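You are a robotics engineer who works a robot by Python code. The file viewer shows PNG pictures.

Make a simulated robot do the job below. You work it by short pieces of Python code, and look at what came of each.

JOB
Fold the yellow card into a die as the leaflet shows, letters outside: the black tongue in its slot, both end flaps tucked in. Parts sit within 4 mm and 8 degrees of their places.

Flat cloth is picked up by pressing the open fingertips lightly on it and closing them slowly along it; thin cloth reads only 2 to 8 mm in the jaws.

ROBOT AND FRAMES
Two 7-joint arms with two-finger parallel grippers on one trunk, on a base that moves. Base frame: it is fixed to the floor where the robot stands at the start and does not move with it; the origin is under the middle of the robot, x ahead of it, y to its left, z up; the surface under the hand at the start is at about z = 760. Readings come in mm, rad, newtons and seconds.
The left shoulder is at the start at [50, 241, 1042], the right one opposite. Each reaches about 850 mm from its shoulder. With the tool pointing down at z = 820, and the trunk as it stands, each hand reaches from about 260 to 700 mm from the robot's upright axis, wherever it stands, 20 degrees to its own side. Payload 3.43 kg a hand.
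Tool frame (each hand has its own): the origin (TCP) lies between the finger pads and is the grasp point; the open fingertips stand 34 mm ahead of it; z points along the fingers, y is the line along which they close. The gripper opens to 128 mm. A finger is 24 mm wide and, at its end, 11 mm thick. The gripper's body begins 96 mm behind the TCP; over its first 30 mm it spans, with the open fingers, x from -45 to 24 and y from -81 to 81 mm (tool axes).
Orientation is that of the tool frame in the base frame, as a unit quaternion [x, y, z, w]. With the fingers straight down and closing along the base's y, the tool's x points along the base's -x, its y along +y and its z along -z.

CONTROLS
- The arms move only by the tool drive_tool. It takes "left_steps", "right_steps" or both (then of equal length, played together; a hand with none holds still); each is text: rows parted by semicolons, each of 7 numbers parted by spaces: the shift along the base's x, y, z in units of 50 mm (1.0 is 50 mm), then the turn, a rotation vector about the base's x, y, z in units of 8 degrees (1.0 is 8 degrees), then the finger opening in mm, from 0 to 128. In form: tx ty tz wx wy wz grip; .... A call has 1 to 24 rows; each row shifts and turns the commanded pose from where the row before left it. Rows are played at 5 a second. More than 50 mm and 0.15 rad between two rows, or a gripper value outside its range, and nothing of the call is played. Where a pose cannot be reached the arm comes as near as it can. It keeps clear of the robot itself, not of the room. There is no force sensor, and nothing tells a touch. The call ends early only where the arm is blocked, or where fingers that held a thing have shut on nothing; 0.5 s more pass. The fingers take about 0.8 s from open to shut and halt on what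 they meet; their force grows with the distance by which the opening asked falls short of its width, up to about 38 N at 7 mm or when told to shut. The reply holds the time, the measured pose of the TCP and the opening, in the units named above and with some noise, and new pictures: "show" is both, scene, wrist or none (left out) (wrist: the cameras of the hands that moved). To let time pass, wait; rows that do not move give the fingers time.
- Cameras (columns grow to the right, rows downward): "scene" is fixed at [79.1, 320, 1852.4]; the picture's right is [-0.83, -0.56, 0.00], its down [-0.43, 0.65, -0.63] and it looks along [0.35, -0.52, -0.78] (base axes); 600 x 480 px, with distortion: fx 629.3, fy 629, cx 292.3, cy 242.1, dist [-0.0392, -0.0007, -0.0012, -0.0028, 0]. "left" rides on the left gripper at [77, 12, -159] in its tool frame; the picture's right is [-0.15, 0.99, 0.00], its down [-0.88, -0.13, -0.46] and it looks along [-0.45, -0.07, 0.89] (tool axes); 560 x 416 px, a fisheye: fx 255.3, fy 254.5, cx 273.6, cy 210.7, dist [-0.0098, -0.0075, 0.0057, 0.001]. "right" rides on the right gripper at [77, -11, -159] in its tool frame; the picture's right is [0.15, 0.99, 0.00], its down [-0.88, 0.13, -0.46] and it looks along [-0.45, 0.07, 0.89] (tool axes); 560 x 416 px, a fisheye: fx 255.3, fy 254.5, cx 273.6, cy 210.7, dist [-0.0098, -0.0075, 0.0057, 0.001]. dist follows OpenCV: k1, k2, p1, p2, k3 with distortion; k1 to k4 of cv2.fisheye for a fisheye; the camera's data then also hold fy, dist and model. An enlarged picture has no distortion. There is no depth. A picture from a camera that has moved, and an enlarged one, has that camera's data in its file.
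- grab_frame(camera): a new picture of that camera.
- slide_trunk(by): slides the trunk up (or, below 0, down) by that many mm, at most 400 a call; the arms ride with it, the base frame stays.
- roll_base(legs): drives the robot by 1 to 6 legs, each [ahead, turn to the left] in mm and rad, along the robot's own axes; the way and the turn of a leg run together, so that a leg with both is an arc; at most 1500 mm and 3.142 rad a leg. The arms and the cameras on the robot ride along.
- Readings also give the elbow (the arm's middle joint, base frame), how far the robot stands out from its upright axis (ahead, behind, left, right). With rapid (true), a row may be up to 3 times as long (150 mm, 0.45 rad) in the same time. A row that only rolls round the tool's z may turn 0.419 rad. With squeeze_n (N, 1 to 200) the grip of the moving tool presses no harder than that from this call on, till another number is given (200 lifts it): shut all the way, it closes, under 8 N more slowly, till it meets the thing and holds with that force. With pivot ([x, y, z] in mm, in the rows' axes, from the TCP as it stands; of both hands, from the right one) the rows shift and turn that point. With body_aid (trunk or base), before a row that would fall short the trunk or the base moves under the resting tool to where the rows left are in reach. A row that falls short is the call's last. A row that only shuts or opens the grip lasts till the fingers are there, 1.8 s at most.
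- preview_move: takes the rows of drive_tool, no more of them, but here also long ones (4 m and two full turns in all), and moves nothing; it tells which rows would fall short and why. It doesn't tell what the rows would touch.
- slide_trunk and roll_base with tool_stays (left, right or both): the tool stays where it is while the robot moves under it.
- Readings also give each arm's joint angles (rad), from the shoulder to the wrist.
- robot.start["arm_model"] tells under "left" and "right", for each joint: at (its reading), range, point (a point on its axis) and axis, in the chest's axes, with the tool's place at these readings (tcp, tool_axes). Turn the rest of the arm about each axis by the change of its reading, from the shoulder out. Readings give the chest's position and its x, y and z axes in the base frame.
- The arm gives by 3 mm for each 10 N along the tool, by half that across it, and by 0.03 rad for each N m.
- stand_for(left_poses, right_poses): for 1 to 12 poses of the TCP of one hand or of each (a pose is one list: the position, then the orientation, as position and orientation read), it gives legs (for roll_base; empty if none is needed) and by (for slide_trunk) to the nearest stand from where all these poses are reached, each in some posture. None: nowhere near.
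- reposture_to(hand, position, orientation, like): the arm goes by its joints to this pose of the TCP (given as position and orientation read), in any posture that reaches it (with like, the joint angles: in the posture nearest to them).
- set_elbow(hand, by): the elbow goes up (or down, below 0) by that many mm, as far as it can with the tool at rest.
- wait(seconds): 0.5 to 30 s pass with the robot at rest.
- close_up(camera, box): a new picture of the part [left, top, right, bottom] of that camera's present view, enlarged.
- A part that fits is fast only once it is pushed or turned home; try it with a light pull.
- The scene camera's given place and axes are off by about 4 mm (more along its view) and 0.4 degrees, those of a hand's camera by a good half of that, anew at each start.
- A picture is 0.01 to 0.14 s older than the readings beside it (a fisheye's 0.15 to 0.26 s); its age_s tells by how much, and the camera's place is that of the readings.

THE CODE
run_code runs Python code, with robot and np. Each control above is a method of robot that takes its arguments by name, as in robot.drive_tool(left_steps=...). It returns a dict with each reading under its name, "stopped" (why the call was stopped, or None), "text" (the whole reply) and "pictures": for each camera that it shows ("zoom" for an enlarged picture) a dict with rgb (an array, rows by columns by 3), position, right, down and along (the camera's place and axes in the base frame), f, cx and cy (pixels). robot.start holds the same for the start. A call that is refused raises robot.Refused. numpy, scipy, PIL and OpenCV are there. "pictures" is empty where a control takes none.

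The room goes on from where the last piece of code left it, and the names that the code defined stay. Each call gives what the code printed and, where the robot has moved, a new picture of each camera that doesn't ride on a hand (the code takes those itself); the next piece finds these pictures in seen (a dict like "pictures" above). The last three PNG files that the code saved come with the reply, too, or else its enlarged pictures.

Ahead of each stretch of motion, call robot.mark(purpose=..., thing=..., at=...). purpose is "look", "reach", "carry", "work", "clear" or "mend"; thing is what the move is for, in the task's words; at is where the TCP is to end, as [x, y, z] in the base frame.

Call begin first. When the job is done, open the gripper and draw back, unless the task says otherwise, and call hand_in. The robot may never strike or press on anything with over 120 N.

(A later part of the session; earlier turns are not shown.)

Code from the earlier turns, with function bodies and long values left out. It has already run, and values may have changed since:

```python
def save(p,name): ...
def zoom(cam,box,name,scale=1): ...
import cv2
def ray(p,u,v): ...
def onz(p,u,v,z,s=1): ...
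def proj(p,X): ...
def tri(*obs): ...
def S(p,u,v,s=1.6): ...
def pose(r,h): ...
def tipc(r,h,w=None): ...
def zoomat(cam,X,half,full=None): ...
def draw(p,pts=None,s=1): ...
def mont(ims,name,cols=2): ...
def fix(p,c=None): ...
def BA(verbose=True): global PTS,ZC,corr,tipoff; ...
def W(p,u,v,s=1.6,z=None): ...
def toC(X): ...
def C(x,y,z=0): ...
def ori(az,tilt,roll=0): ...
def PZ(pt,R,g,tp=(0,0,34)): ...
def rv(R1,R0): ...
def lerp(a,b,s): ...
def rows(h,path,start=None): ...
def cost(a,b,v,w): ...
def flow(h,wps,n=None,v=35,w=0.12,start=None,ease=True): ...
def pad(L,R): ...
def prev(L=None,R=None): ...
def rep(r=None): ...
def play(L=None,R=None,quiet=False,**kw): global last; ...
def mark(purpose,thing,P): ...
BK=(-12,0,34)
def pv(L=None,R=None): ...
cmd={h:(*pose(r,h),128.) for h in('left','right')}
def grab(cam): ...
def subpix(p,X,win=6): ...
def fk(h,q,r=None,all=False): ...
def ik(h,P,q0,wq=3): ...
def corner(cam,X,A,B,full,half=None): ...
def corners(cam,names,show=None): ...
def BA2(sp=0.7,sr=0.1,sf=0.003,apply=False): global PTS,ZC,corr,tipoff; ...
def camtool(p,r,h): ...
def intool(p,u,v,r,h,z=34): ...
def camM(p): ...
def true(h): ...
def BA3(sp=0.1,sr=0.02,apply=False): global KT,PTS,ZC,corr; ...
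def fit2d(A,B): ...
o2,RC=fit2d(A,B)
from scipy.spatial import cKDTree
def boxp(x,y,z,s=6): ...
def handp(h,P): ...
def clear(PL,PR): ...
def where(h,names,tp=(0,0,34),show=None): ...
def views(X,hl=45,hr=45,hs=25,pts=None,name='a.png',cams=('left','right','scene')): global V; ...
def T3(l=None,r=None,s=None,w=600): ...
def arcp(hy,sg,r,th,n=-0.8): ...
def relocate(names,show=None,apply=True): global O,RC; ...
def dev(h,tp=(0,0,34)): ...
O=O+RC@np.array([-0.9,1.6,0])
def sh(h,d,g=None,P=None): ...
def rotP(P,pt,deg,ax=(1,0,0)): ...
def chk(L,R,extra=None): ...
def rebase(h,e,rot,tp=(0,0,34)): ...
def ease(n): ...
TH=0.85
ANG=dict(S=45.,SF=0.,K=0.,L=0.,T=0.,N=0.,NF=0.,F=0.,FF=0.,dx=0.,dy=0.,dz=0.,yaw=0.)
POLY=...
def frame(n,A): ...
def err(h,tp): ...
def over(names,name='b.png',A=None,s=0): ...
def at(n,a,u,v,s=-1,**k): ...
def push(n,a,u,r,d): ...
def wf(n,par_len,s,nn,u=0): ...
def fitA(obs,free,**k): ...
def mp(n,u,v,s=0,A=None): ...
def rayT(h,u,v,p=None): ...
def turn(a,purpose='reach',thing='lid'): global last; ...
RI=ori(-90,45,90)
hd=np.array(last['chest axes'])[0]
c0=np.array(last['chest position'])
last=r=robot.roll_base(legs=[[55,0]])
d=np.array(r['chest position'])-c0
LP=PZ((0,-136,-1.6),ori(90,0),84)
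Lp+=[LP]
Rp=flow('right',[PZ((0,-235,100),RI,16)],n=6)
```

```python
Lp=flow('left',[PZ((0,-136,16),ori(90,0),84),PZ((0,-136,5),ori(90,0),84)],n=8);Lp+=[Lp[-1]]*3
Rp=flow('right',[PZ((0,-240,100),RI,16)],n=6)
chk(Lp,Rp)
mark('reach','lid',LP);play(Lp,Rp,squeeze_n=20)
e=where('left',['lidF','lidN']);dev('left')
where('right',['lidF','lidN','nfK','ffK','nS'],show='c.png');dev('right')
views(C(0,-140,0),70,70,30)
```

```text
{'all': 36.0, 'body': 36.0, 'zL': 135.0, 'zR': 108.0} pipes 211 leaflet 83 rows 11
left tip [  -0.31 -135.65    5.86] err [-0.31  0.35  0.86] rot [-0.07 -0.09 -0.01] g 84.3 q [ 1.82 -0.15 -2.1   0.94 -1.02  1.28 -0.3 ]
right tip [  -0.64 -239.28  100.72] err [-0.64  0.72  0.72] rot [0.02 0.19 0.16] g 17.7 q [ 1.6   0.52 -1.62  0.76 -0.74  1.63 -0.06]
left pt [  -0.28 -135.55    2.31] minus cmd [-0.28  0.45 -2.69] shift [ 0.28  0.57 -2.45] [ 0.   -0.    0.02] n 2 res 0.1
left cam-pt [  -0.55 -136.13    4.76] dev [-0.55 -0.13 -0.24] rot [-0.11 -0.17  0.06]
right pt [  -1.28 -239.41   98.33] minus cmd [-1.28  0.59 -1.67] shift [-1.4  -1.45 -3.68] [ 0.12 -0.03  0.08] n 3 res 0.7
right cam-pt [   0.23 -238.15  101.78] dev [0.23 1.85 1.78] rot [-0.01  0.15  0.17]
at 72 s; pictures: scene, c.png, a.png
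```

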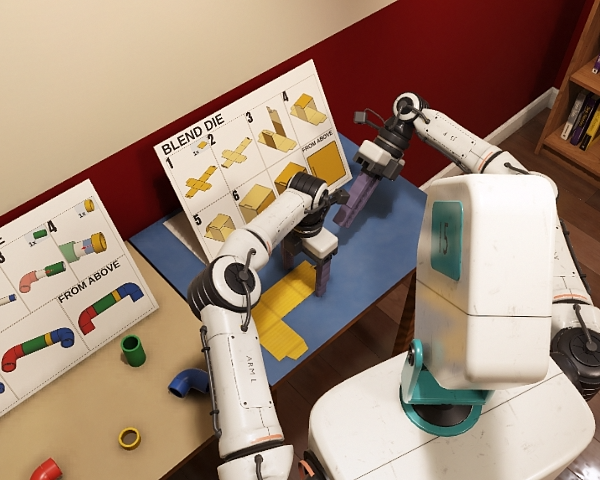

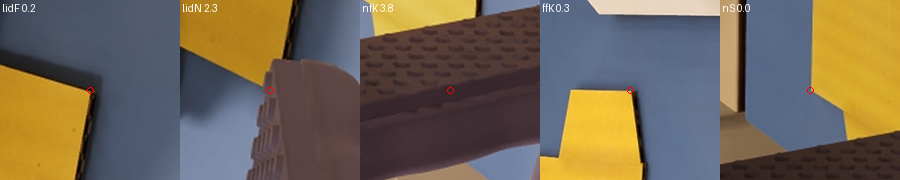

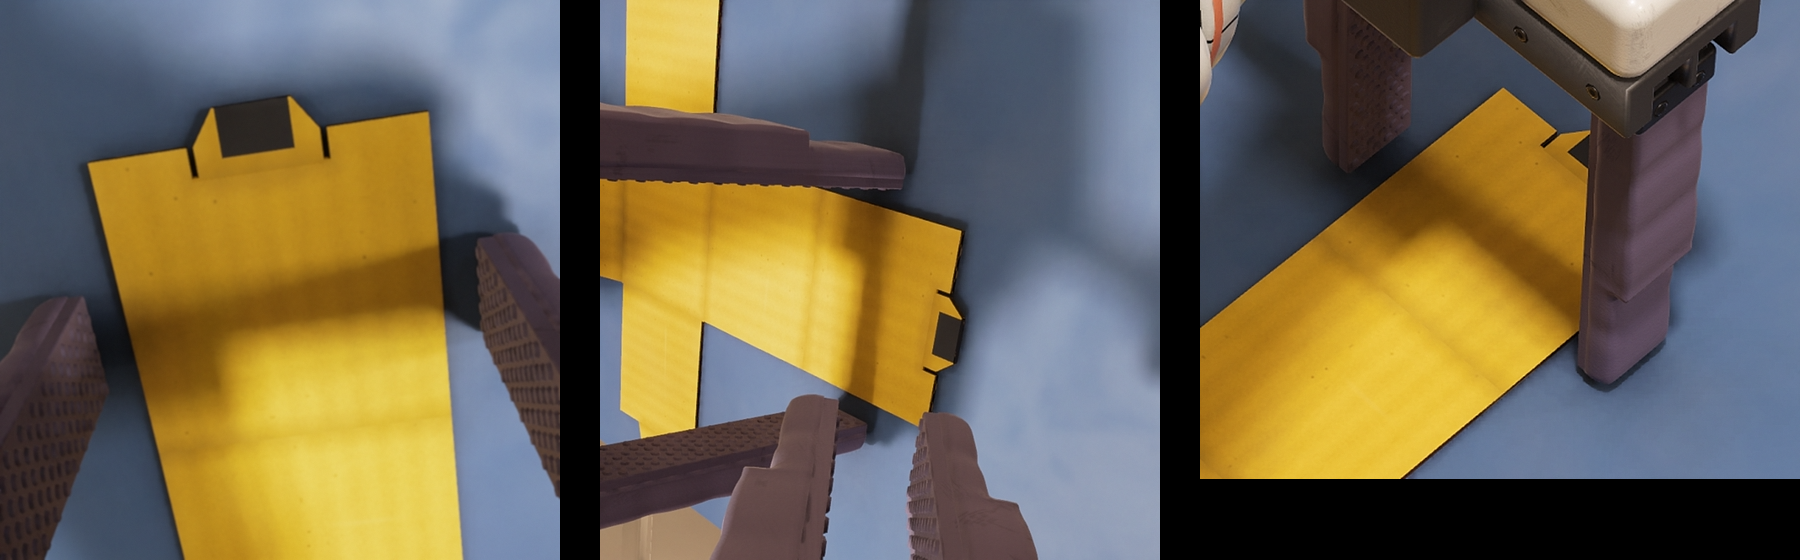

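```python
rebase('left',(-0.3,0.45,-2.0),(0,0,0));rebase('right',(-1,0.6,-0.7),(0,0,0))
LP=PZ((0,-136,-1.3),ori(90,0),84)
mark('reach','lid',LP);play([PZ((0,-136,0.5),ori(90,0),82),sh('left',(0,0,0),80,LP),sh('left',(0,0,0),0,LP),sh('left',(0,0,0),0,LP)])
where('left',['lidF','lidN']);assert 66<last['left_gripper_width']<71
L0=cmd['left']
Lp=[sh('left',(0,0,2.0*min(1,3*s)),None,rotP(L0,(0,-105,0),-45*s)) for s in ease(9)]
ANG.update(L=45.,dz=1.)
def lf(s,nn,u=0): return wf('L',63.6,s,nn,u)
Rp=[cmd['right']]*2+flow('right',[PZ(lf(45,-26),RI,16),PZ(lf(19,-22),RI,16)],n=9);Rp+=[Rp[-1]]*3
chk(Lp,Rp);t=pv(Lp,Rp);print(t);assert 'every' in t
mark('work','lid',Lp[-1]);play(Lp,Rp)
views(C(*lf(0,0)),60,60,28)
```

```text
left tip [   0.43 -135.95    1.96] err [0.43 0.05 3.26] rot [ 0.    0.   -0.01] g 68.7 q [ 1.81 -0.15 -2.11  0.94 -1.02  1.28 -0.3 ]
right tip [  -0.64 -239.28  100.72] err [0.36 0.12 1.42] rot [0.02 0.19 0.16] g 17.7 q [ 1.6   0.52 -1.62  0.76 -0.74  1.63 -0.06]
left pt [  -0.12 -135.73   -1.53] minus cmd [-0.12  0.27 -0.23] shift [ 1.08  0.34 -3.56] [-0.   -0.   -0.02] n 2 res 0.1
{'all': 40.0, 'body': 50.0, 'zL': 83.0, 'zR': 78.0} pipes 142 leaflet 77 rows 14
every row is in reach
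left tip [  -0.42 -127.87   24.99] err [-0.42 -0.03  1.99] rot [0.29 0.02 0.32] g 68.7 q [ 1.77  0.51 -2.04  1.69 -1.19  0.42 -0.32]
right tip [  -0.75 -178.77   46.02] err [-0.75  0.19  1.02] rot [0.02 0.15 0.26] g 17.7 q [ 1.51  0.53 -1.63  0.96 -0.77  1.42  0.01]
at 77 s; pictures: scene, a.png
```

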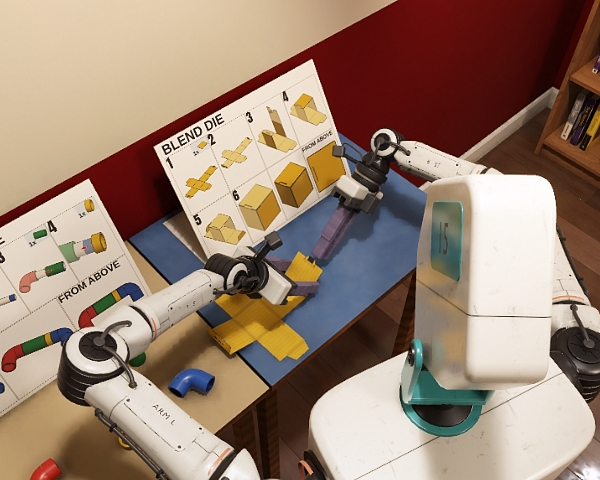

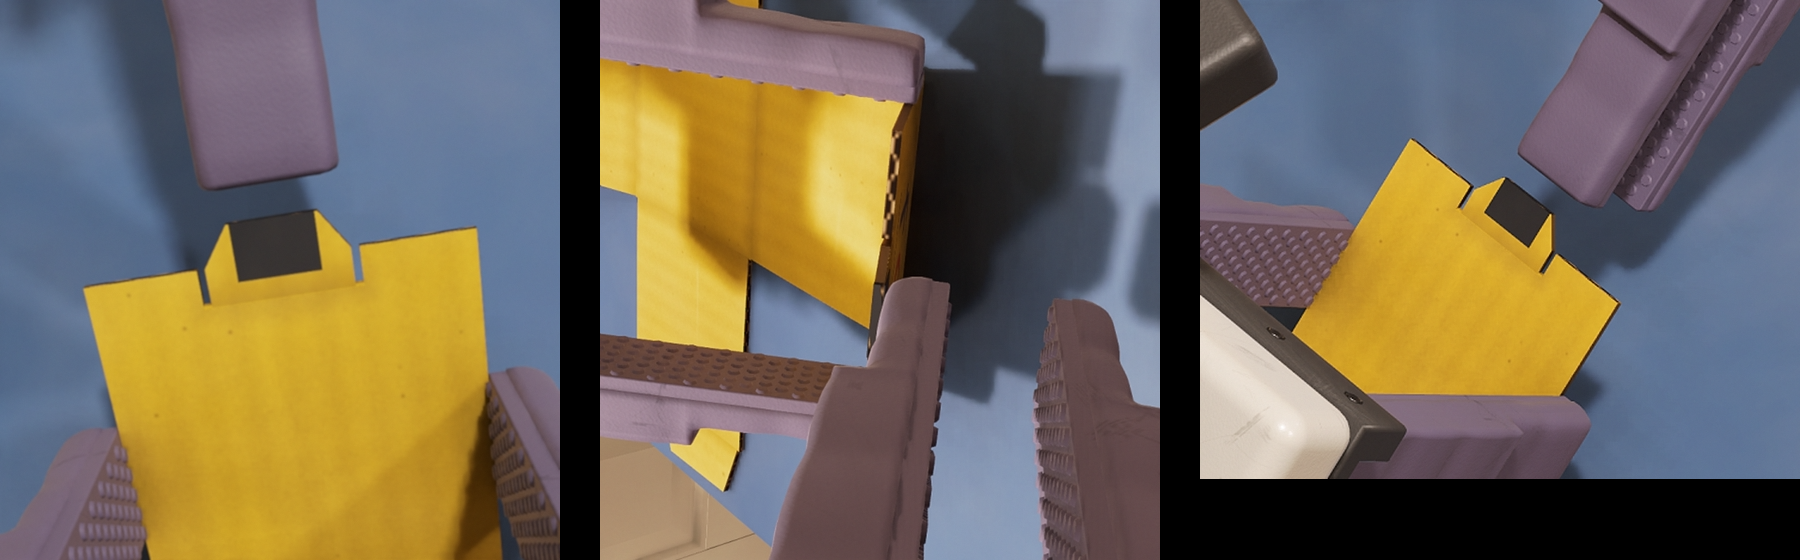

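```python
fitA([((84,290),('L',35,70.3,1)),((476,228),('L',-35,70.3,1)),((226,226),('T',7.9,13.7,1)),((317,211),('T',-7.9,13.7,1)),((203,305),('L',14.5,63.6,1)),((363,281),('L',-14.5,63.6,1)),
((893,131),('L',35,70.3,1)),((882,240),('L',14.5,70.3,1)),((750,258),('K',-35,0.3,1)),((722,491),('NF',-25.8,19.8,1)),
((1410,140),('L',35,70.3,1)),((1618,304),('L',-35,70.3,1)),((1505,178),('T',7.9,13.7,1))],['L','T','dx','dy','dz'])
e=err('right',(0,0,34))
def insn(X): 
    o=lf(0,0);return np.array([(X-o)@(lf(1,0)-o),(X-o)@(lf(0,1)-o),(X-o)@(lf(0,0,1)-o)])
print(insn(toC(cmd['right'][0]+cmd['right'][1]@[0,0,34])+e))
over(['L','T'])
```

```text
{'L': '45.9+-0.3', 'T': '0.3+-2.4', 'dx': '-0.6+-0.6', 'dy': '-0.2+-0.6', 'dz': '1.9+-0.9'} res [0.55 0.08 0.27 0.16 0.39 0.49 0.1  0.27 0.35 0.25 0.49 0.24 0.17]
{'left': array([-0.99,  1.76, -0.77]), 'right': array([-0.39,  0.15, -0.84]), 'scene': array([ 0.06, -0.08,  0.06])}
right pt [  -0.72 -179.1    45.89] minus cmd [-0.72 -0.14  0.89]
[ 18.56 -23.24  -0.11]
at 77 s; pictures: b.png
```

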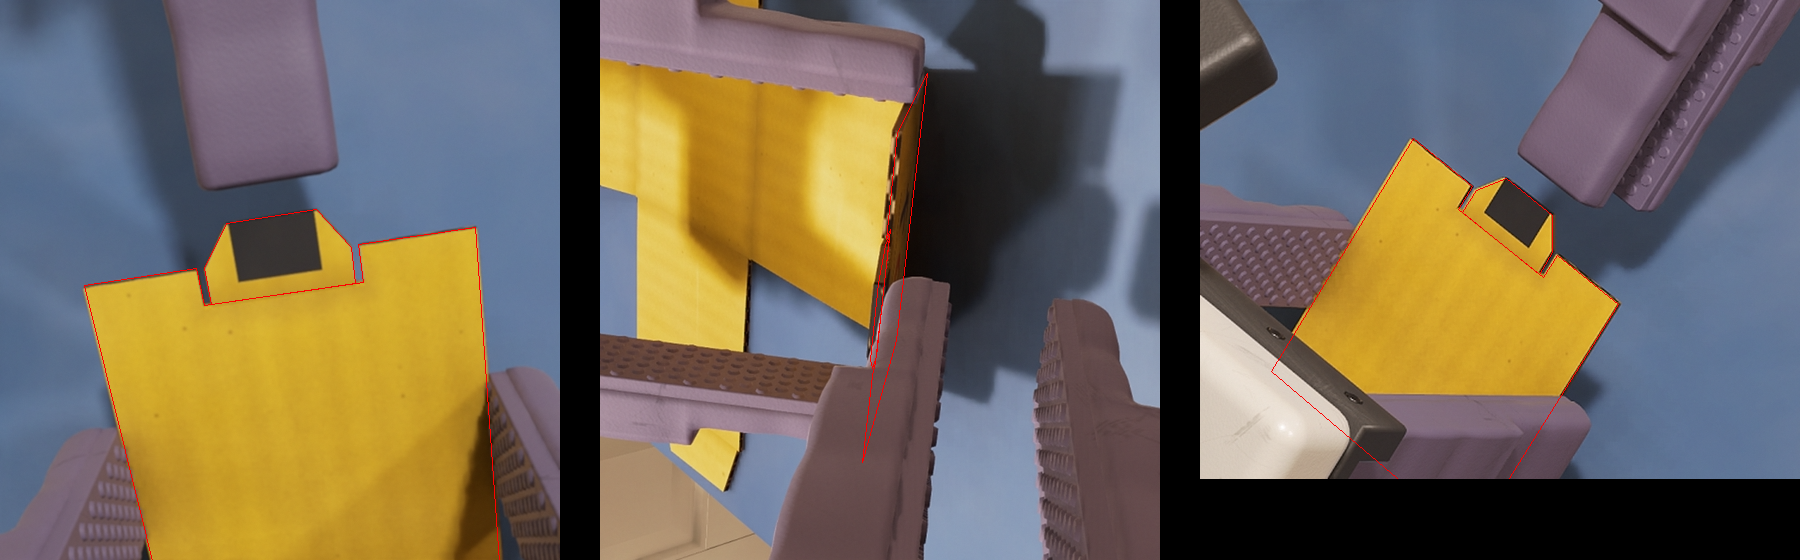

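```python
Rp=[PZ(lf(s,n)-e*.7,RI,16) for s,n in[(14,-23),(9.5,-22),(8.5,-18),(7.5,-14),(6,-11),(4.5,-8),(3.8,-4),(3.2,-1),(1.5,0.3),(-1.5,0.3),(-5,0),(-9,0),(-13,0.4),(-16,0.7)]];Rp+=[Rp[-1]]*2
mark('work','black tongue',Rp[-1]);play(None,Rp)
views(C(*lf(0,0)),60,60,28)
```

```text
left tip [  -0.42 -128.38   24.79] err [-0.42 -0.54  1.79] rot [0.29 0.02 0.32] g 68.7 q [ 1.77  0.51 -2.04  1.69 -1.19  0.42 -0.32]
right tip [  -1.55 -135.37   38.53] err [-1.44  2.39  1.42] rot [0.26 0.28 0.31] g 15.3 q [ 1.5   0.5  -1.63  1.06 -0.79  1.33  0.09]
at 80 s; pictures: scene, a.png
```

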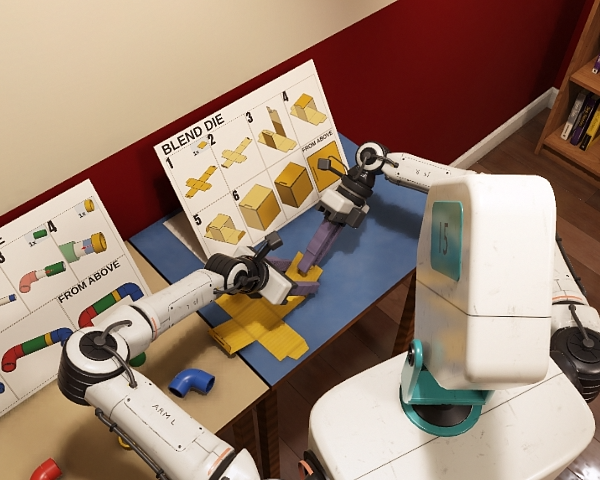

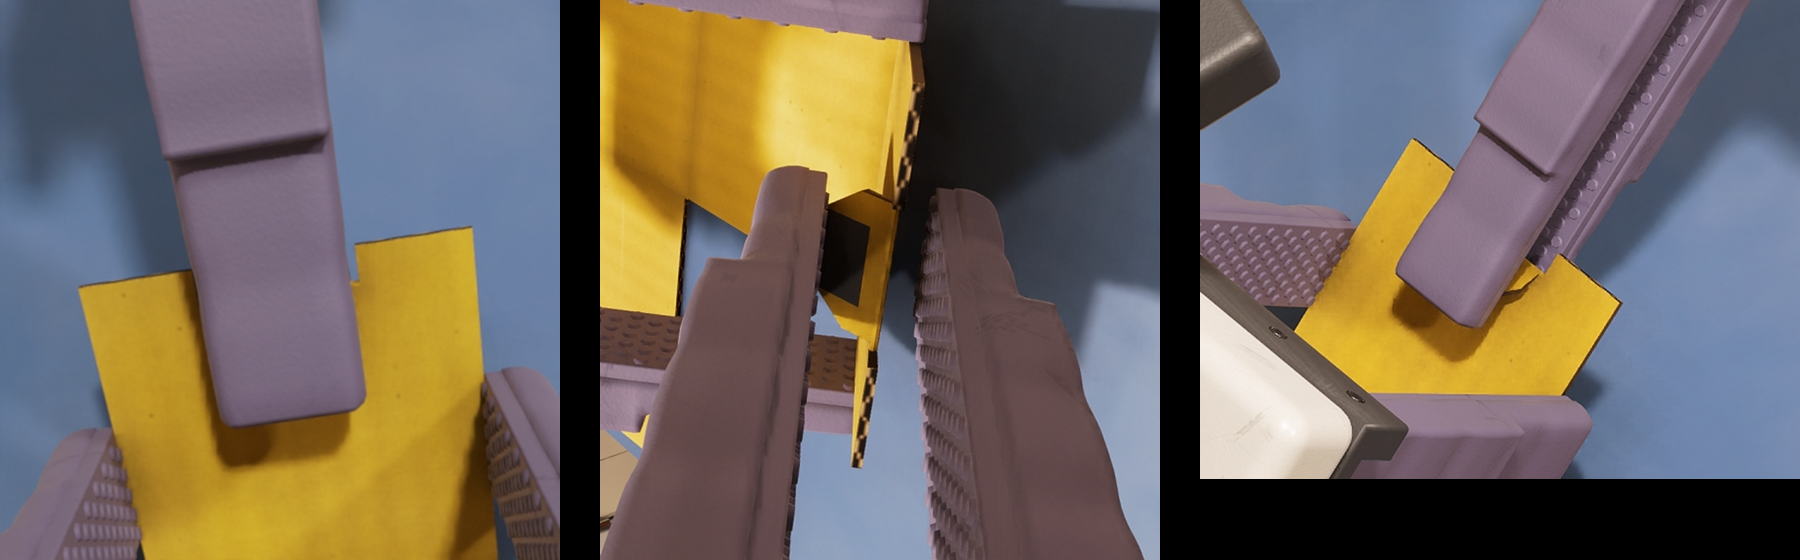

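```python
Rp=[PZ(lf(-16,-0.6)-e*.7,RI,0)]*2
mark('work','black tongue',Rp[-1])
try: play(None,Rp)
except RuntimeError: pass
views(C(*lf(0,0)),60,60,28)
R0=cmd['right'];DY=-85
Rp=[R0]*5+[sh('right',(0,DY*s,-0.3*s),None,rotP(R0,(0,-105,3),-45*s)) for s in ease(12)]
LH=ori(150,45)
Lp=[sh('left',(0,0,0),86)]*2
Lp+=flow('left',[PZ((-10,-95,60),ori(100,45),86),PZ((-60,-70,50),ori(135,45),50),PZ((-72,DY+2,16),LH,30,BK)],n=12,start=Lp[-1])
chk(Lp,Rp);print(pv(Lp,Rp))
print(pv([Lp[5],Lp[-1],PZ((-72,DY+2,-2),LH,30,BK)],[R0,Rp[-1],sh('right',(0,120,0),70,Rp[-1]),sh('right',(0,170,0),70,Rp[-1])]))
```

```text
left tip [  -0.3  -128.18   25.03] err [-0.3  -0.34  2.03] rot [0.21 0.09 0.3 ] g 68.7 q [ 1.76  0.52 -2.04  1.69 -1.19  0.42 -0.33]
right tip [  -0.4  -137.67   37.07] err [-0.3   1.03  0.87] rot [ 0.37  0.31 -0.05] g 2.7 q [ 1.5   0.51 -1.63  1.06 -0.79  1.32  0.09]
{'all': 30.0, 'body': 86.0, 'zL': 83.0, 'zR': 69.0} pipes 109 leaflet 76 rows 17
every row is in reach
every row is in reach
at 81 s; pictures: scene, a.png
```

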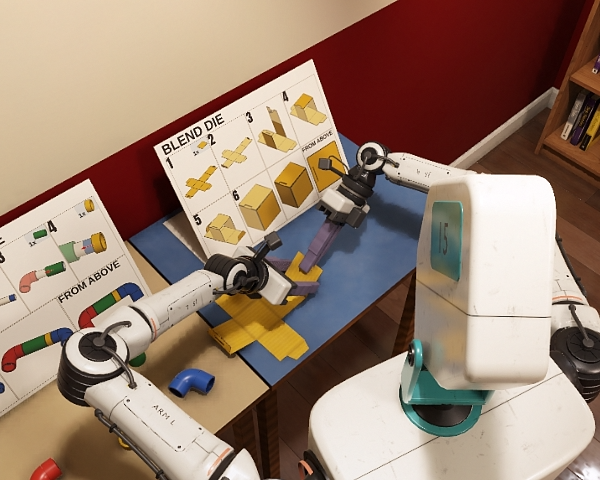

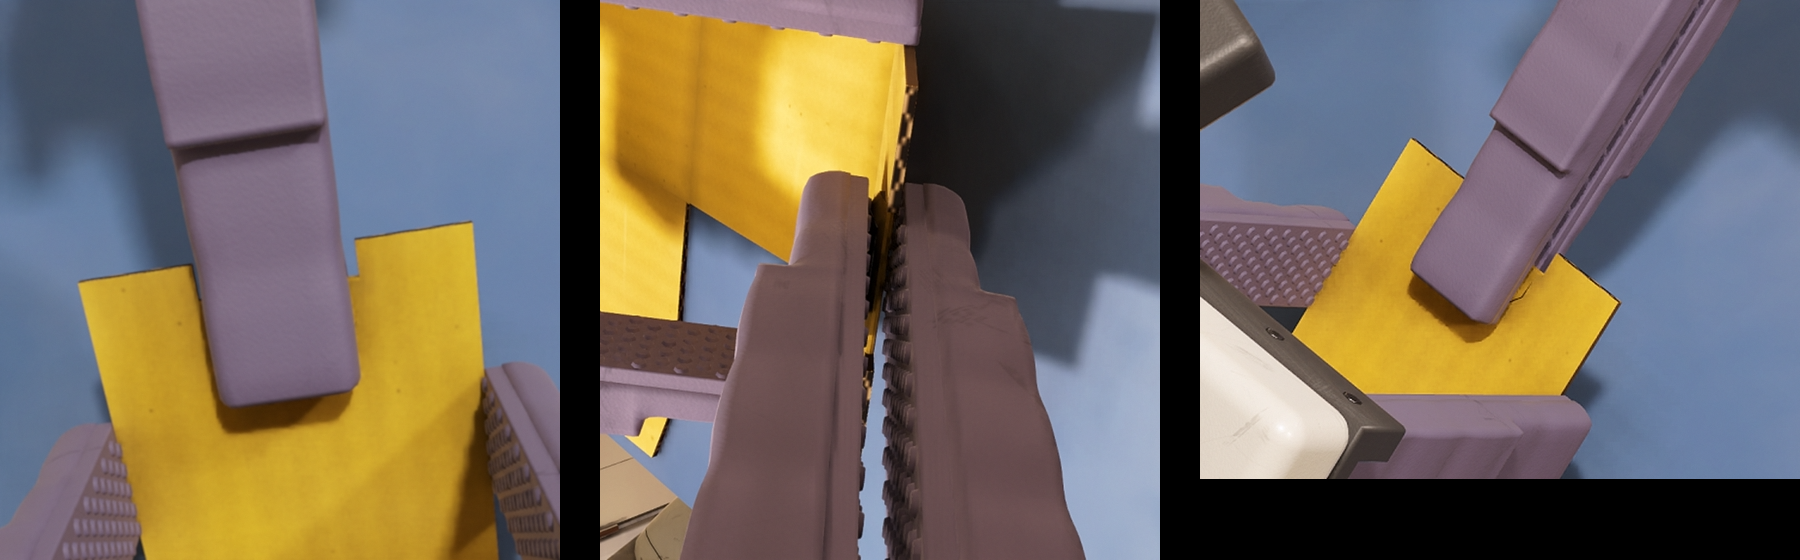

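```python
from matplotlib.path import Path as MPath
```

```text
Traceback (most recent call last):
  File "code72", line 1, in <module>
    from matplotlib.path import Path as MPath
ModuleNotFoundError: No module named 'matplotlib'
at 81 s; pictures: none, as the robot has not moved
```

```python
def cardp(A=None,names=None,s=3):
    A={**ANG,**(A or {})};out=[]
    for n in names or POLY:
        pl_=np.array(POLY[n][0],np.float32);lo,hi=pl_.min(0),pl_.max(0)
        g=np.array([(u,v) for u in np.linspace(lo[0],hi[0],int((hi[0]-lo[0])/s)+2) for v in np.linspace(lo[1],hi[1],int((hi[1]-lo[1])/s)+2) if cv2.pointPolygonTest(pl_,(float(u),float(v)),True)>-.01])
        o=mp(n,0,0,0,A);out.append(o+g[:,:1]*(mp(n,1,0,0,A)-o)+g[:,1:]*(mp(n,0,1,0,A)-o))
    return np.vstack(out)@RC.T+O
def cd(h,P,A=None,names=None): return round(float(cKDTree(cardp(A,names)).query(handp(h,P)[0])[0].min()),1)
ss=[0]*5+list(ease(12));L_,R_=pad(Lp,Rp)
print([cd('left',P,dict(dy=DY*s,L=45.9+45*s,dz=0)) for P,s in zip(L_,ss)])
```

```text
[7.5, 7.5, 19.5, 37.8, 45.4, 47.5, 46.4, 44.7, 43.5, 41.3, 37.1, 29.1, 21.8, 14.9, 14.9, 14.9, 14.9]
at 81 s; pictures: none, as the robot has not moved
```

```python
Rp=Rp+[sh('right',(0,0,-1.2),None,Rp[-1])]*3
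mark('carry','yellow card',Rp[-1]);play(Lp,Rp)
O=C(0,DY,0);ANG.update(dx=0.,dy=0.,dz=0.,L=90.,T=175.)
views(C(0,-40,10),110,110,60)
relocate(['nS','nfK','nfS','fS','ffS','ffK'],'c.png',apply=False)
```

```text
left tip [-64.46 -87.76  27.59] err [ 0.19 -0.52  3.11] rot [0.02 0.05 0.04] g 29.8 q [ 1.71  0.2  -1.92  2.16 -2.41  1.46  1.94]
right tip [  -0.74 -190.25   50.56] err [-0.63  0.1   1.75] rot [-0.1  -0.13 -0.17] g 2.8 q [ 1.87  0.29 -1.96  1.24 -1.2   1.4   0.55]
card moved [-0.38 -0.63  0.  ] -0.26 res 0.07 ['fS', 'ffS', 'ffK']
at 86 s; pictures: scene, a.png, c.png
```

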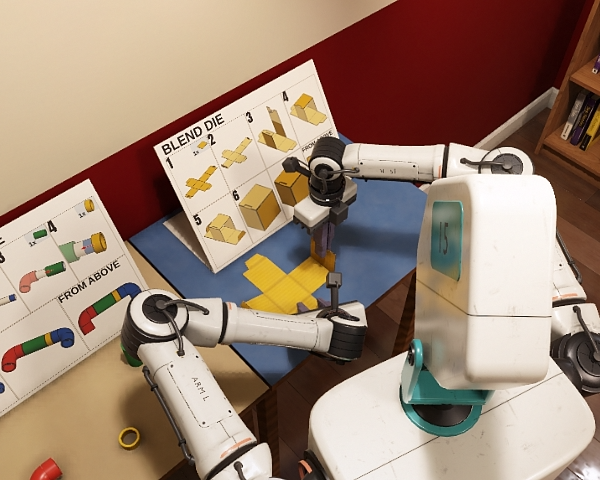

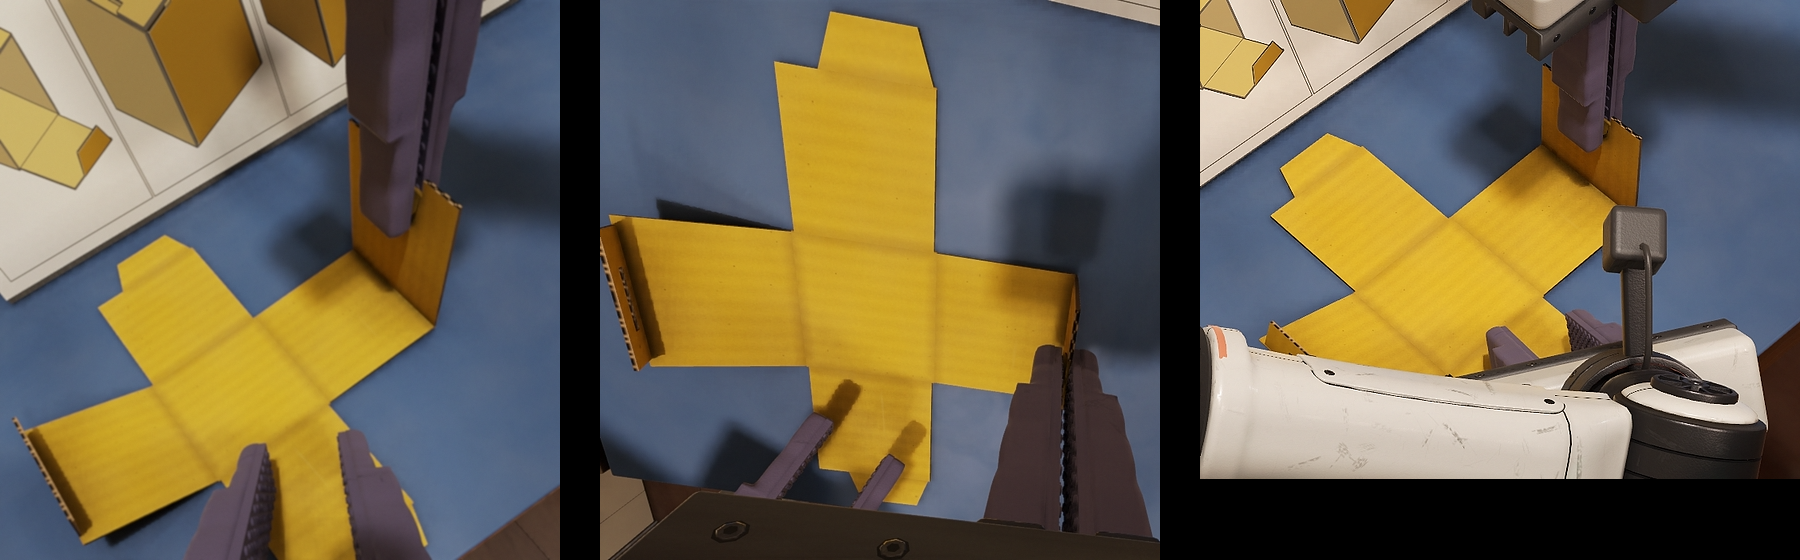

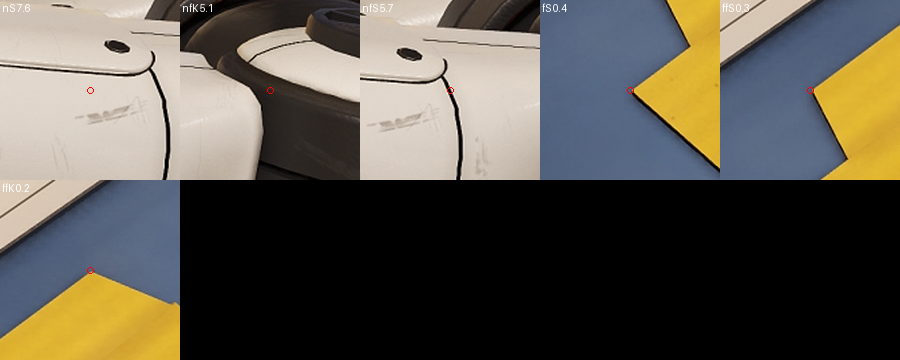

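```python
relocate(['fS','ffS','ffK'])
Lp=flow('left',[PZ((-74,1,-2.5),LH,30,BK)],n=4)
mark('reach','near end panel',Lp[-1]);play(Lp,quiet=True)
RV=ori(-90,0,90);TPR=(0,35,34);ANG.update(T=88.)
Rp=[sh('right',(0,d,0),70) for d in(2,10)]+[PZ(at('L',a,0,47.6),RV,70,TPR) for a in(78,95,110,123,135,146,155,162,166)];Rp+=[Rp[-1]]*3
chk(None,Rp);t=pv(None,Rp);print(t);assert 'every' in t
mark('work','lid',Rp[-1]);play(None,Rp)
views(C(0,-60,10),70,80,40)
```

```text
card moved [-0.38 -0.62  0.  ] -0.27 res 0.06 ['fS', 'ffS', 'ffK']
{'all': 34.0, 'body': 69.0, 'zL': 66.0, 'zR': 143.0} pipes 131 leaflet 96 rows 14
every row is in reach
left tip [-66.81  -2.9   11.33] err [-0.18  0.31  5.35] rot [-0.02 -0.31  0.28] g 29.8 q [ 1.67  0.18 -1.95  2.15 -2.46  1.47  1.96]
right tip [  0.09 -23.82  15.86] err [0.09 0.2  2.37] rot [0.  0.  0.1] g 70.4 q [ 1.81  0.13 -1.96  1.23 -1.22  1.33  0.69]
at 90 s; pictures: scene, a.png
```

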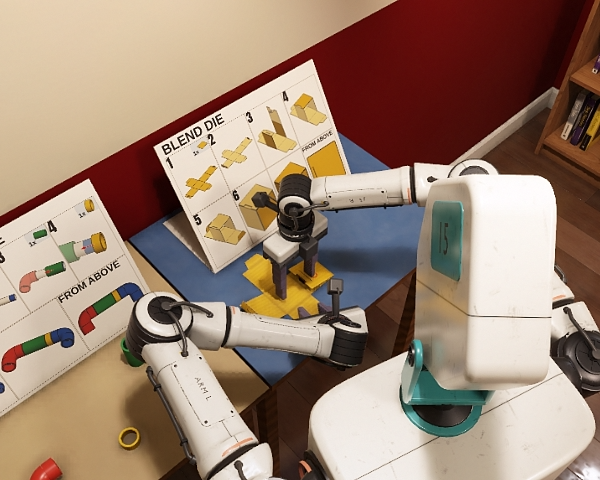

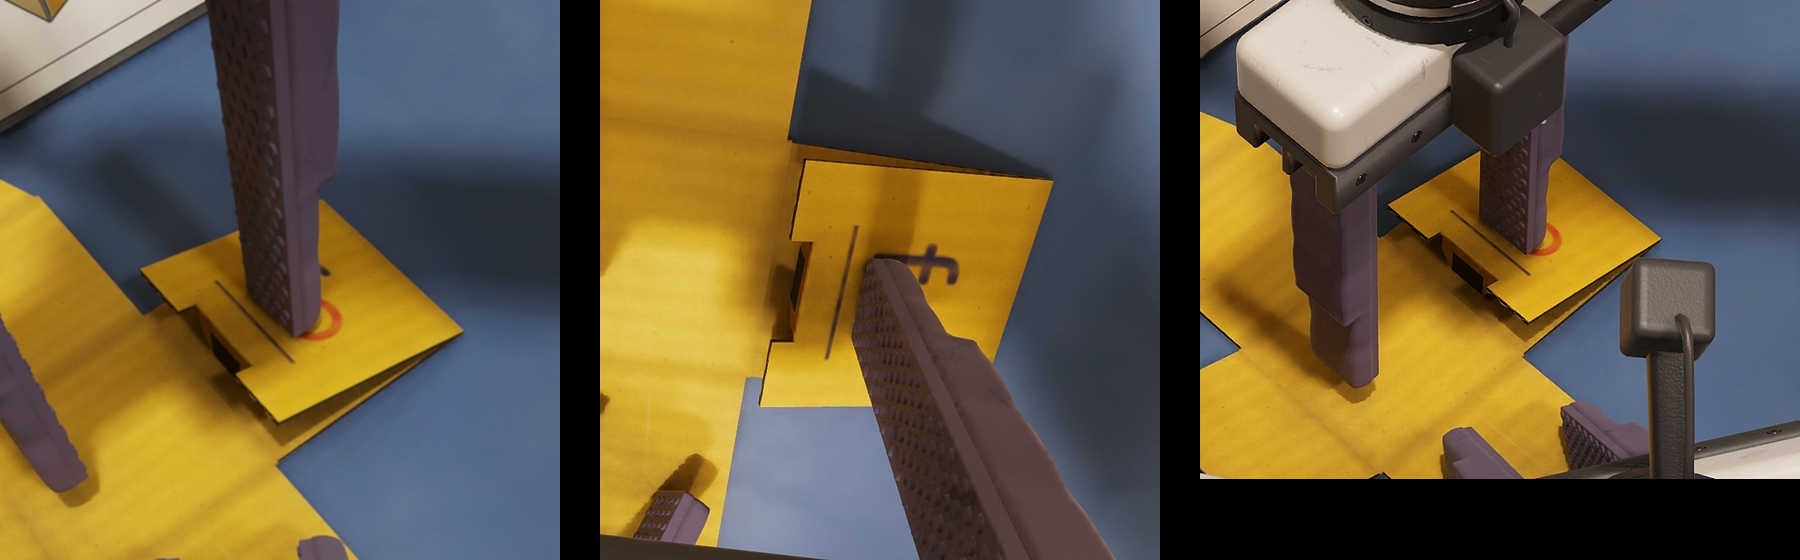

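```python
ANG.update(L=165.)
fitA([((141,271),('L',35,70.3,-1)),((276,421),('L',-35,70.3,-1)),((464,331),('L',-35,-.5,-1)),((805,161),('L',35,70.3,-1)),((763,407),('L',-35,70.3,-1)),((1053,181),('L',35,-.5,-1)),
((1388,204),('L',35,70.3,-1)),((1527,321),('L',-35,70.3,-1)),((1662,240),('L',-35,-.5,-1)),((1452,270),('T',7.9,13.7,-1)),((1484,297),('T',-7.9,13.7,-1))],['L','T','K'])
e=err('right',TPR)
Rp=[PZ(at('L',a,0,47.6,K=k),RV,70,TPR) for k,a in[(0,160),(1,149),(8,138),(18,130),(29,124),(40,120),(50,116),(58,114),(62,113)]];Rp+=[Rp[-1]]*2
chk(None,Rp);t=pv(None,Rp);print(t);assert 'every' in t
mark('work','back wall',Rp[-1]);play(None,Rp)
views(C(0,-40,35),80,100,45)
```

```text
{'L': '166.0+-0.4', 'T': '102.3+-1.3', 'K': '-0.3+-0.5'} res [0.51 0.44 0.4  0.57 0.83 0.43 0.4  0.81 0.1  0.6  0.91]
{'left': array([-1.74,  0.57, -0.65]), 'right': array([-0.92,  0.77,  0.09]), 'scene': array([0.3 , 0.25, 0.02])}
right pt [ -0.48 -57.71  14.63] minus cmd [-0.48  1.31  1.14]
{'all': 35.0, 'body': 69.0, 'zL': 66.0, 'zR': 148.0} pipes 131 leaflet 97 rows 11
every row is in reach
left tip [-66.89  -3.02  11.33] err [-0.26  0.19  5.35] rot [-0.02 -0.31  0.28] g 29.8 q [ 1.67  0.18 -1.95  2.15 -2.46  1.47  1.96]
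right tip [ 0.55 14.73 69.86] err [0.55 0.25 1.9 ] rot [ 0.1   0.13 -0.02] g 70.4 q [ 1.88  0.04 -1.89  1.17 -1.16  1.43  0.73]
at 92 s; pictures: scene, a.png
```

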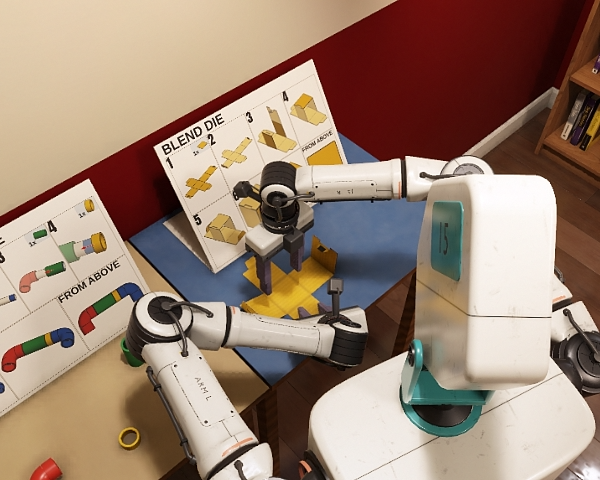

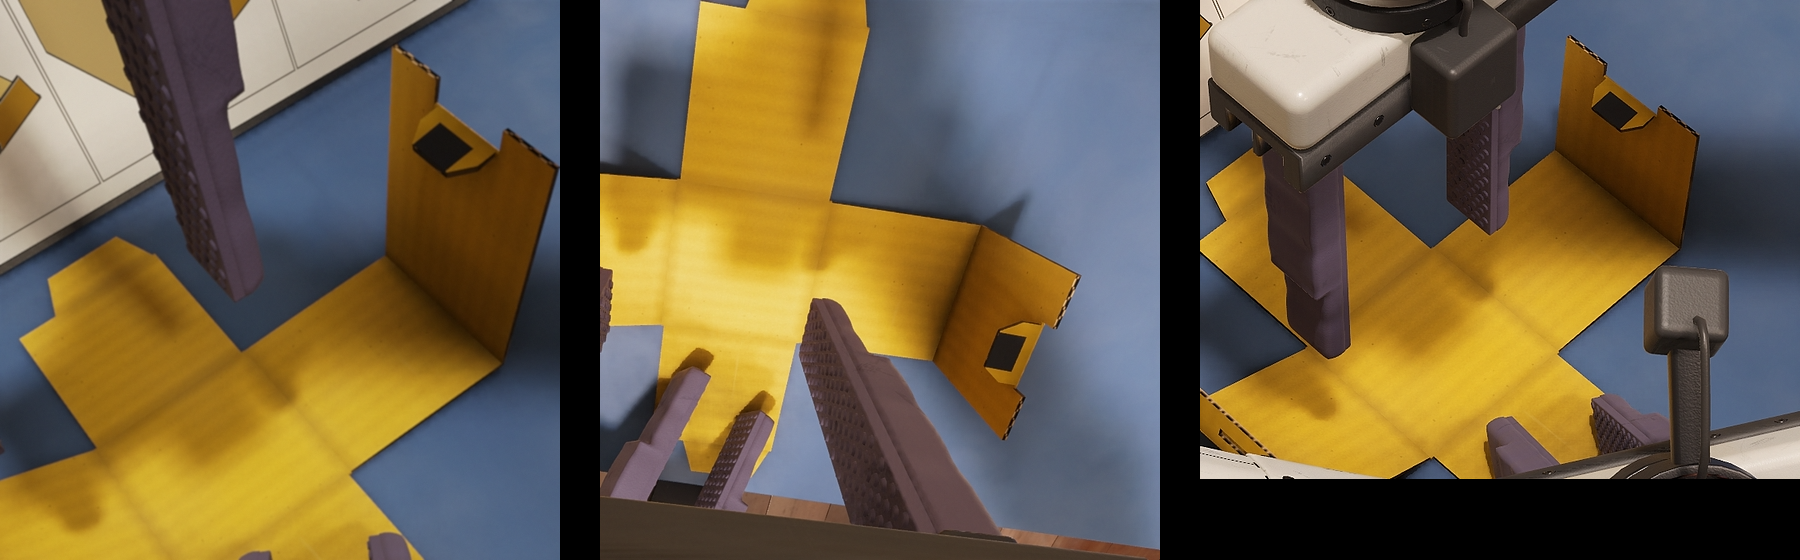

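```python
ANG.update(L=82.,T=88.,K=0.)
fitA([((394,46),('L',35,70.3,1)),((555,169),('L',-35,70.3,1)),((501,362),('L',-35,.8,1)),((412,147),('T',7.9,13.7,-1)),((446,173),('T',-7.9,13.7,-1)),
((1076,274),('L',35,70.3,1)),((1001,438),('L',-35,70.3,1)),((982,226),('L',35,.8,1)),((997,335),('T',7.9,13.7,-1)),((983,369),('T',-7.9,13.7,-1)),
((1566,37),('L',35,70.3,1)),((1697,139),('L',-35,70.3,1)),((1680,246),('L',-35,.8,1)),((1591,106),('T',7.9,13.7,-1)),((1619,130),('T',-7.9,13.7,-1))],['L','T','K'])
over(['K','L','T'])
```

```text
{'L': '84.9+-0.4', 'T': '103.3+-1.1', 'K': '2.2+-0.4'} res [0.55 0.47 0.6  0.65 0.25 0.75 1.17 0.21 1.47 0.57 0.27 0.83 0.81 0.24 0.47]
{'left': array([-1.83,  1.5 ,  0.62]), 'right': array([-1.22,  0.37,  0.67]), 'scene': array([ 0.23,  0.33, -0.07])}
at 92 s; pictures: b.png
```

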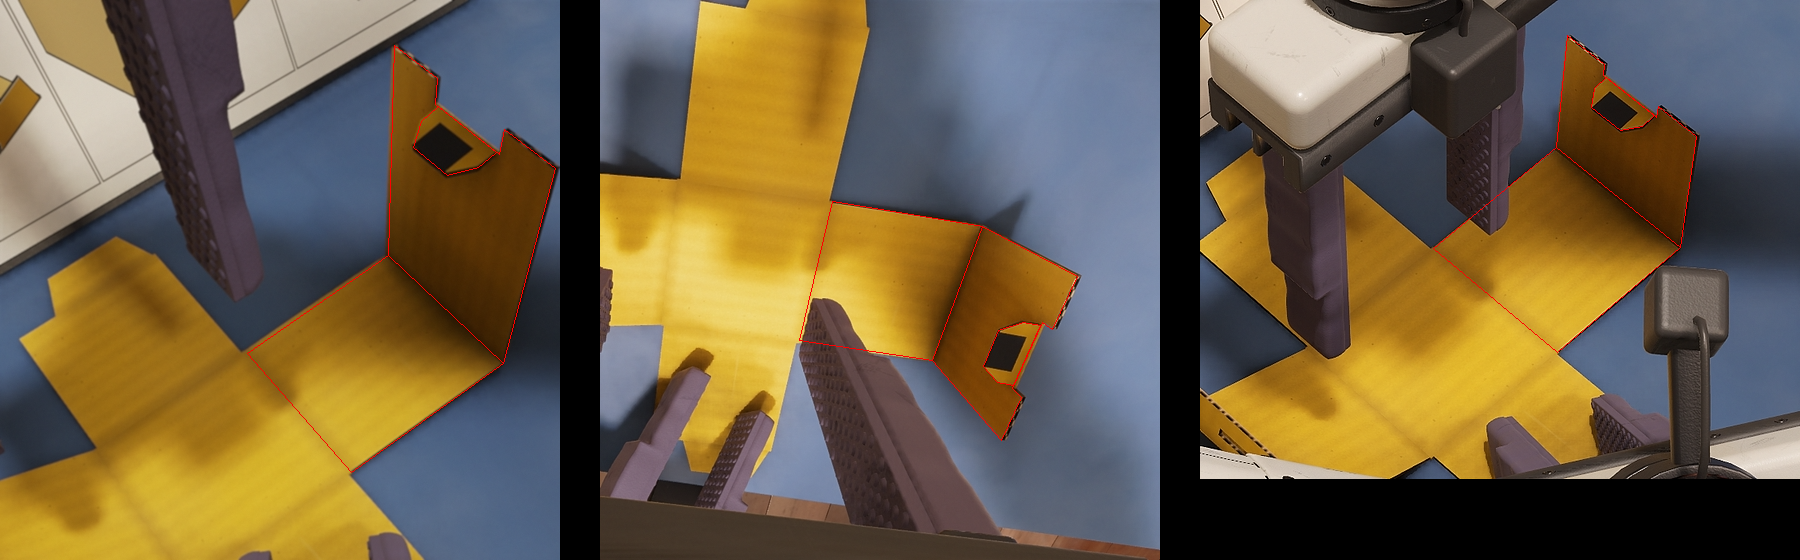

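```python
RG=PZ(mp('L',0,30,8/TH),ori(-90,64),86)
Rp=flow('right',[PZ((0,-10,92),ori(-90,6,82),86),PZ((0,-105,95),ori(-90,35,35),86),PZ((0,-135,65),ori(-90,56,4),86),PZ(mp('L',0,42,-17/TH),ori(-90,64),86)],w=0.125)
Rp+=flow('right',[RG],n=3,start=Rp[-1])
print([cd('right',P) for P in Rp]);chk(None,Rp)
def pan(n,A):
    o=mp(n,0,0,0,A);u=mp(n,1,0,0,A)-o;v=mp(n,0,1,0,A)-o;return C(*o),RC@np.stack([u,v,np.cross(u,v)],1)
def carry(P,n,A0,A1):
    o0,R0=pan(n,{**ANG,**A0});o1,R1=pan(n,{**ANG,**A1});R=R1@R0.T;return (o1+R@(P[0]-o0),R@P[1],P[2])
RGc=(RG[0],RG[1],0.)
def kl(s):
    k=2.2+128*s;d=87+78*np.sin(min(1,s*1.0)*np.pi/2);return dict(K=k,L=d-k)
Rq=[carry(RGc,'L',{},kl(s)) for s in ease(18)]
print([round(kl(s)['L']) for s in ease(18)]);chk(None,[(p,R,70) for p,R,g in Rq]);print(pv(None,Rp));print(pv(None,Rp[2::4]+[RG]+Rq[1::2]))
```

```text
[46.3, 34.3, 24.6, 16.2, 10.5, 0.9, 3.4, 8.2, 15.3, 16.3, 14.8, 12.9, 13.9, 17.1, 17.1, 13.8, 8.8, 8.0, 8.0]
{'all': 55.0, 'body': 55.0, 'zL': 66.0, 'zR': 51.0} pipes 131 leaflet 66 rows 19
[85, 84, 84, 84, 83, 82, 81, 79, 76, 73, 69, 64, 59, 54, 49, 44, 40, 35]
{'all': 25.0, 'body': 31.0, 'zL': 66.0, 'zR': 67.0} pipes 131 leaflet 72 rows 18
every row is in reach
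every row is in reach
at 92 s; pictures: scene
```

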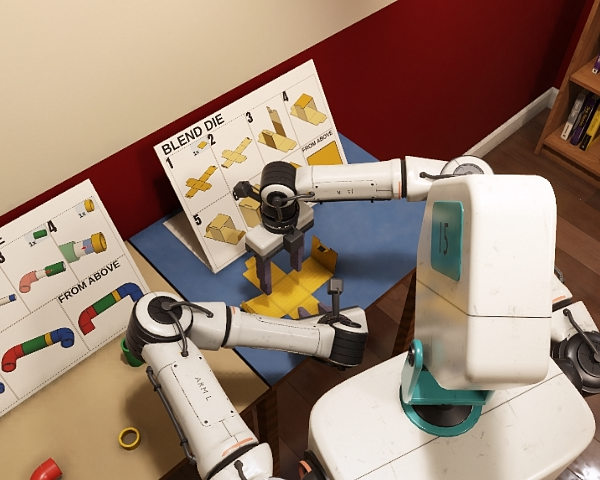

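```python
Rp=flow('right',[PZ((0,-62,82),ori(-90,32,4),90),PZ((0,-92,48),ori(-90,58),90),RG],w=0.13);Rp+=[RG]*2
d=[cd('right',P) for P in Rp];print(d);chk(None,Rp);t=pv(None,Rp);print(t);assert 'every' in t and min(d)>6
mark('reach','lid',RG);play(None,Rp)
views(C(0,-95,35),60,80,35)
```

```text
[46.8, 50.4, 44.3, 38.5, 34.4, 32.8, 32.6, 30.5, 29.6, 30.1, 30.0, 29.9, 17.3, 9.7, 9.9, 9.9, 8.0, 8.0, 8.0]
{'all': 32.0, 'body': 32.0, 'zL': 66.0, 'zR': 51.0} pipes 131 leaflet 66 rows 19
every row is in reach
Traceback (most recent call last):
  File "code79", line 3, in <module>
    mark('reach','lid',RG);play(None,Rp)
                           ~~~~^^^^^^^^^
  File "code9", line 52, in play
    last=r=robot.drive_tool(**k)
           ~~~~~~~~~~~~~~~~^^^^^
Refused: row 9 steps farther than a row can; nothing moved
at 92 s; pictures: scene
```

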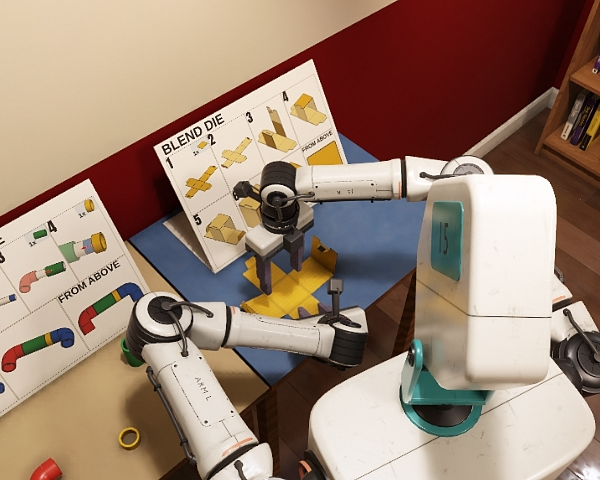

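```python
Rp=flow('right',[PZ((0,-62,82),ori(-90,32,4),90),PZ((0,-92,48),ori(-90,58),90),RG],w=0.122);Rp+=[RG,RGc,RGc]
mark('reach','lid',RG);play(None,Rp)
views(C(0,-95,35),60,80,35)
```

```text
left tip [-67.09  -3.39  11.36] err [-0.46 -0.18  5.37] rot [-0.18 -0.29  0.1 ] g 29.8 q [ 1.67  0.18 -1.95  2.15 -2.47  1.46  1.96]
right tip [ -0.99 -97.59  37.2 ] err [-0.99  0.88  2.97] rot [-0.1  -0.05  0.09] g 69.2 q [ 1.27  0.45 -1.32  0.64 -0.73  1.63 -1.77]
at 98 s; pictures: scene, a.png
```

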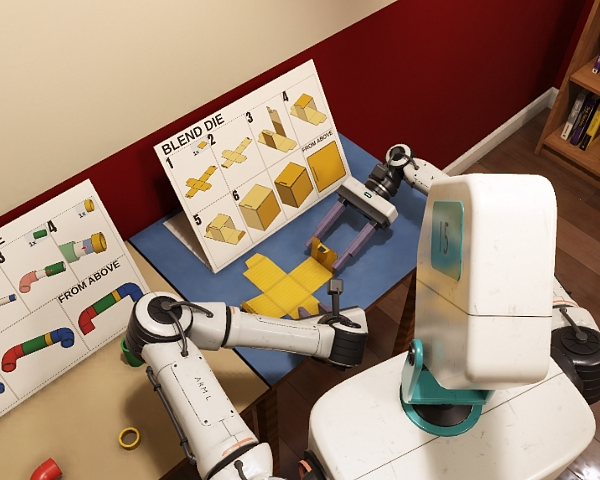

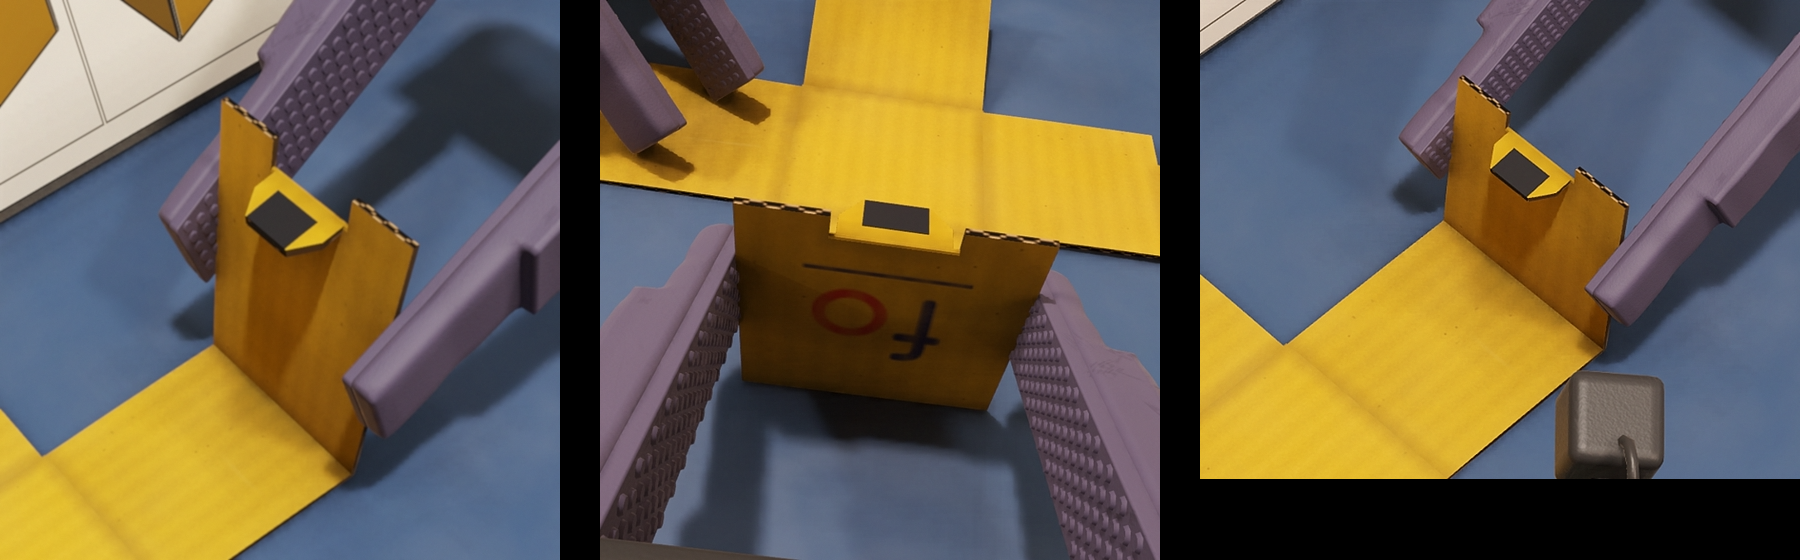

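```python
eR=np.array([0,1.0,1.3])
def carry2(P,n,A0,A1,e): return sh(None,-e,None,carry(sh(None,e,None,P),n,A0,A1))
Rq=[carry2(RGc,'L',{},kl(s),eR) for s in ease(18)];Rq+=[Rq[-1]]*3
print(max(np.linalg.norm(rv(a[1],b[1])) for a,b in zip(Rq,Rq[1:])))
mark('work','back wall',Rq[-1]);play(None,Rq)
A_grip=dict(K=ANG['K'],L=ANG['L']);ANG.update(kl(1))
views(C(0,50,45),75,80,35)
```

```text
0.12347444690276889
left tip [-65.97  -2.43  11.66] err [0.66 0.78 5.67] rot [-0.18 -0.29  0.1 ] g 29.8 q [ 1.67  0.18 -1.95  2.15 -2.46  1.46  1.96]
right tip [-0.61 41.59 57.14] err [-0.61 -0.12  4.49] rot [ 0.1  -0.12 -0.23] g 69.2 q [ 1.81 -0.19 -1.83  1.02 -1.37  1.62 -0.72]
at 102 s; pictures: scene, a.png
```

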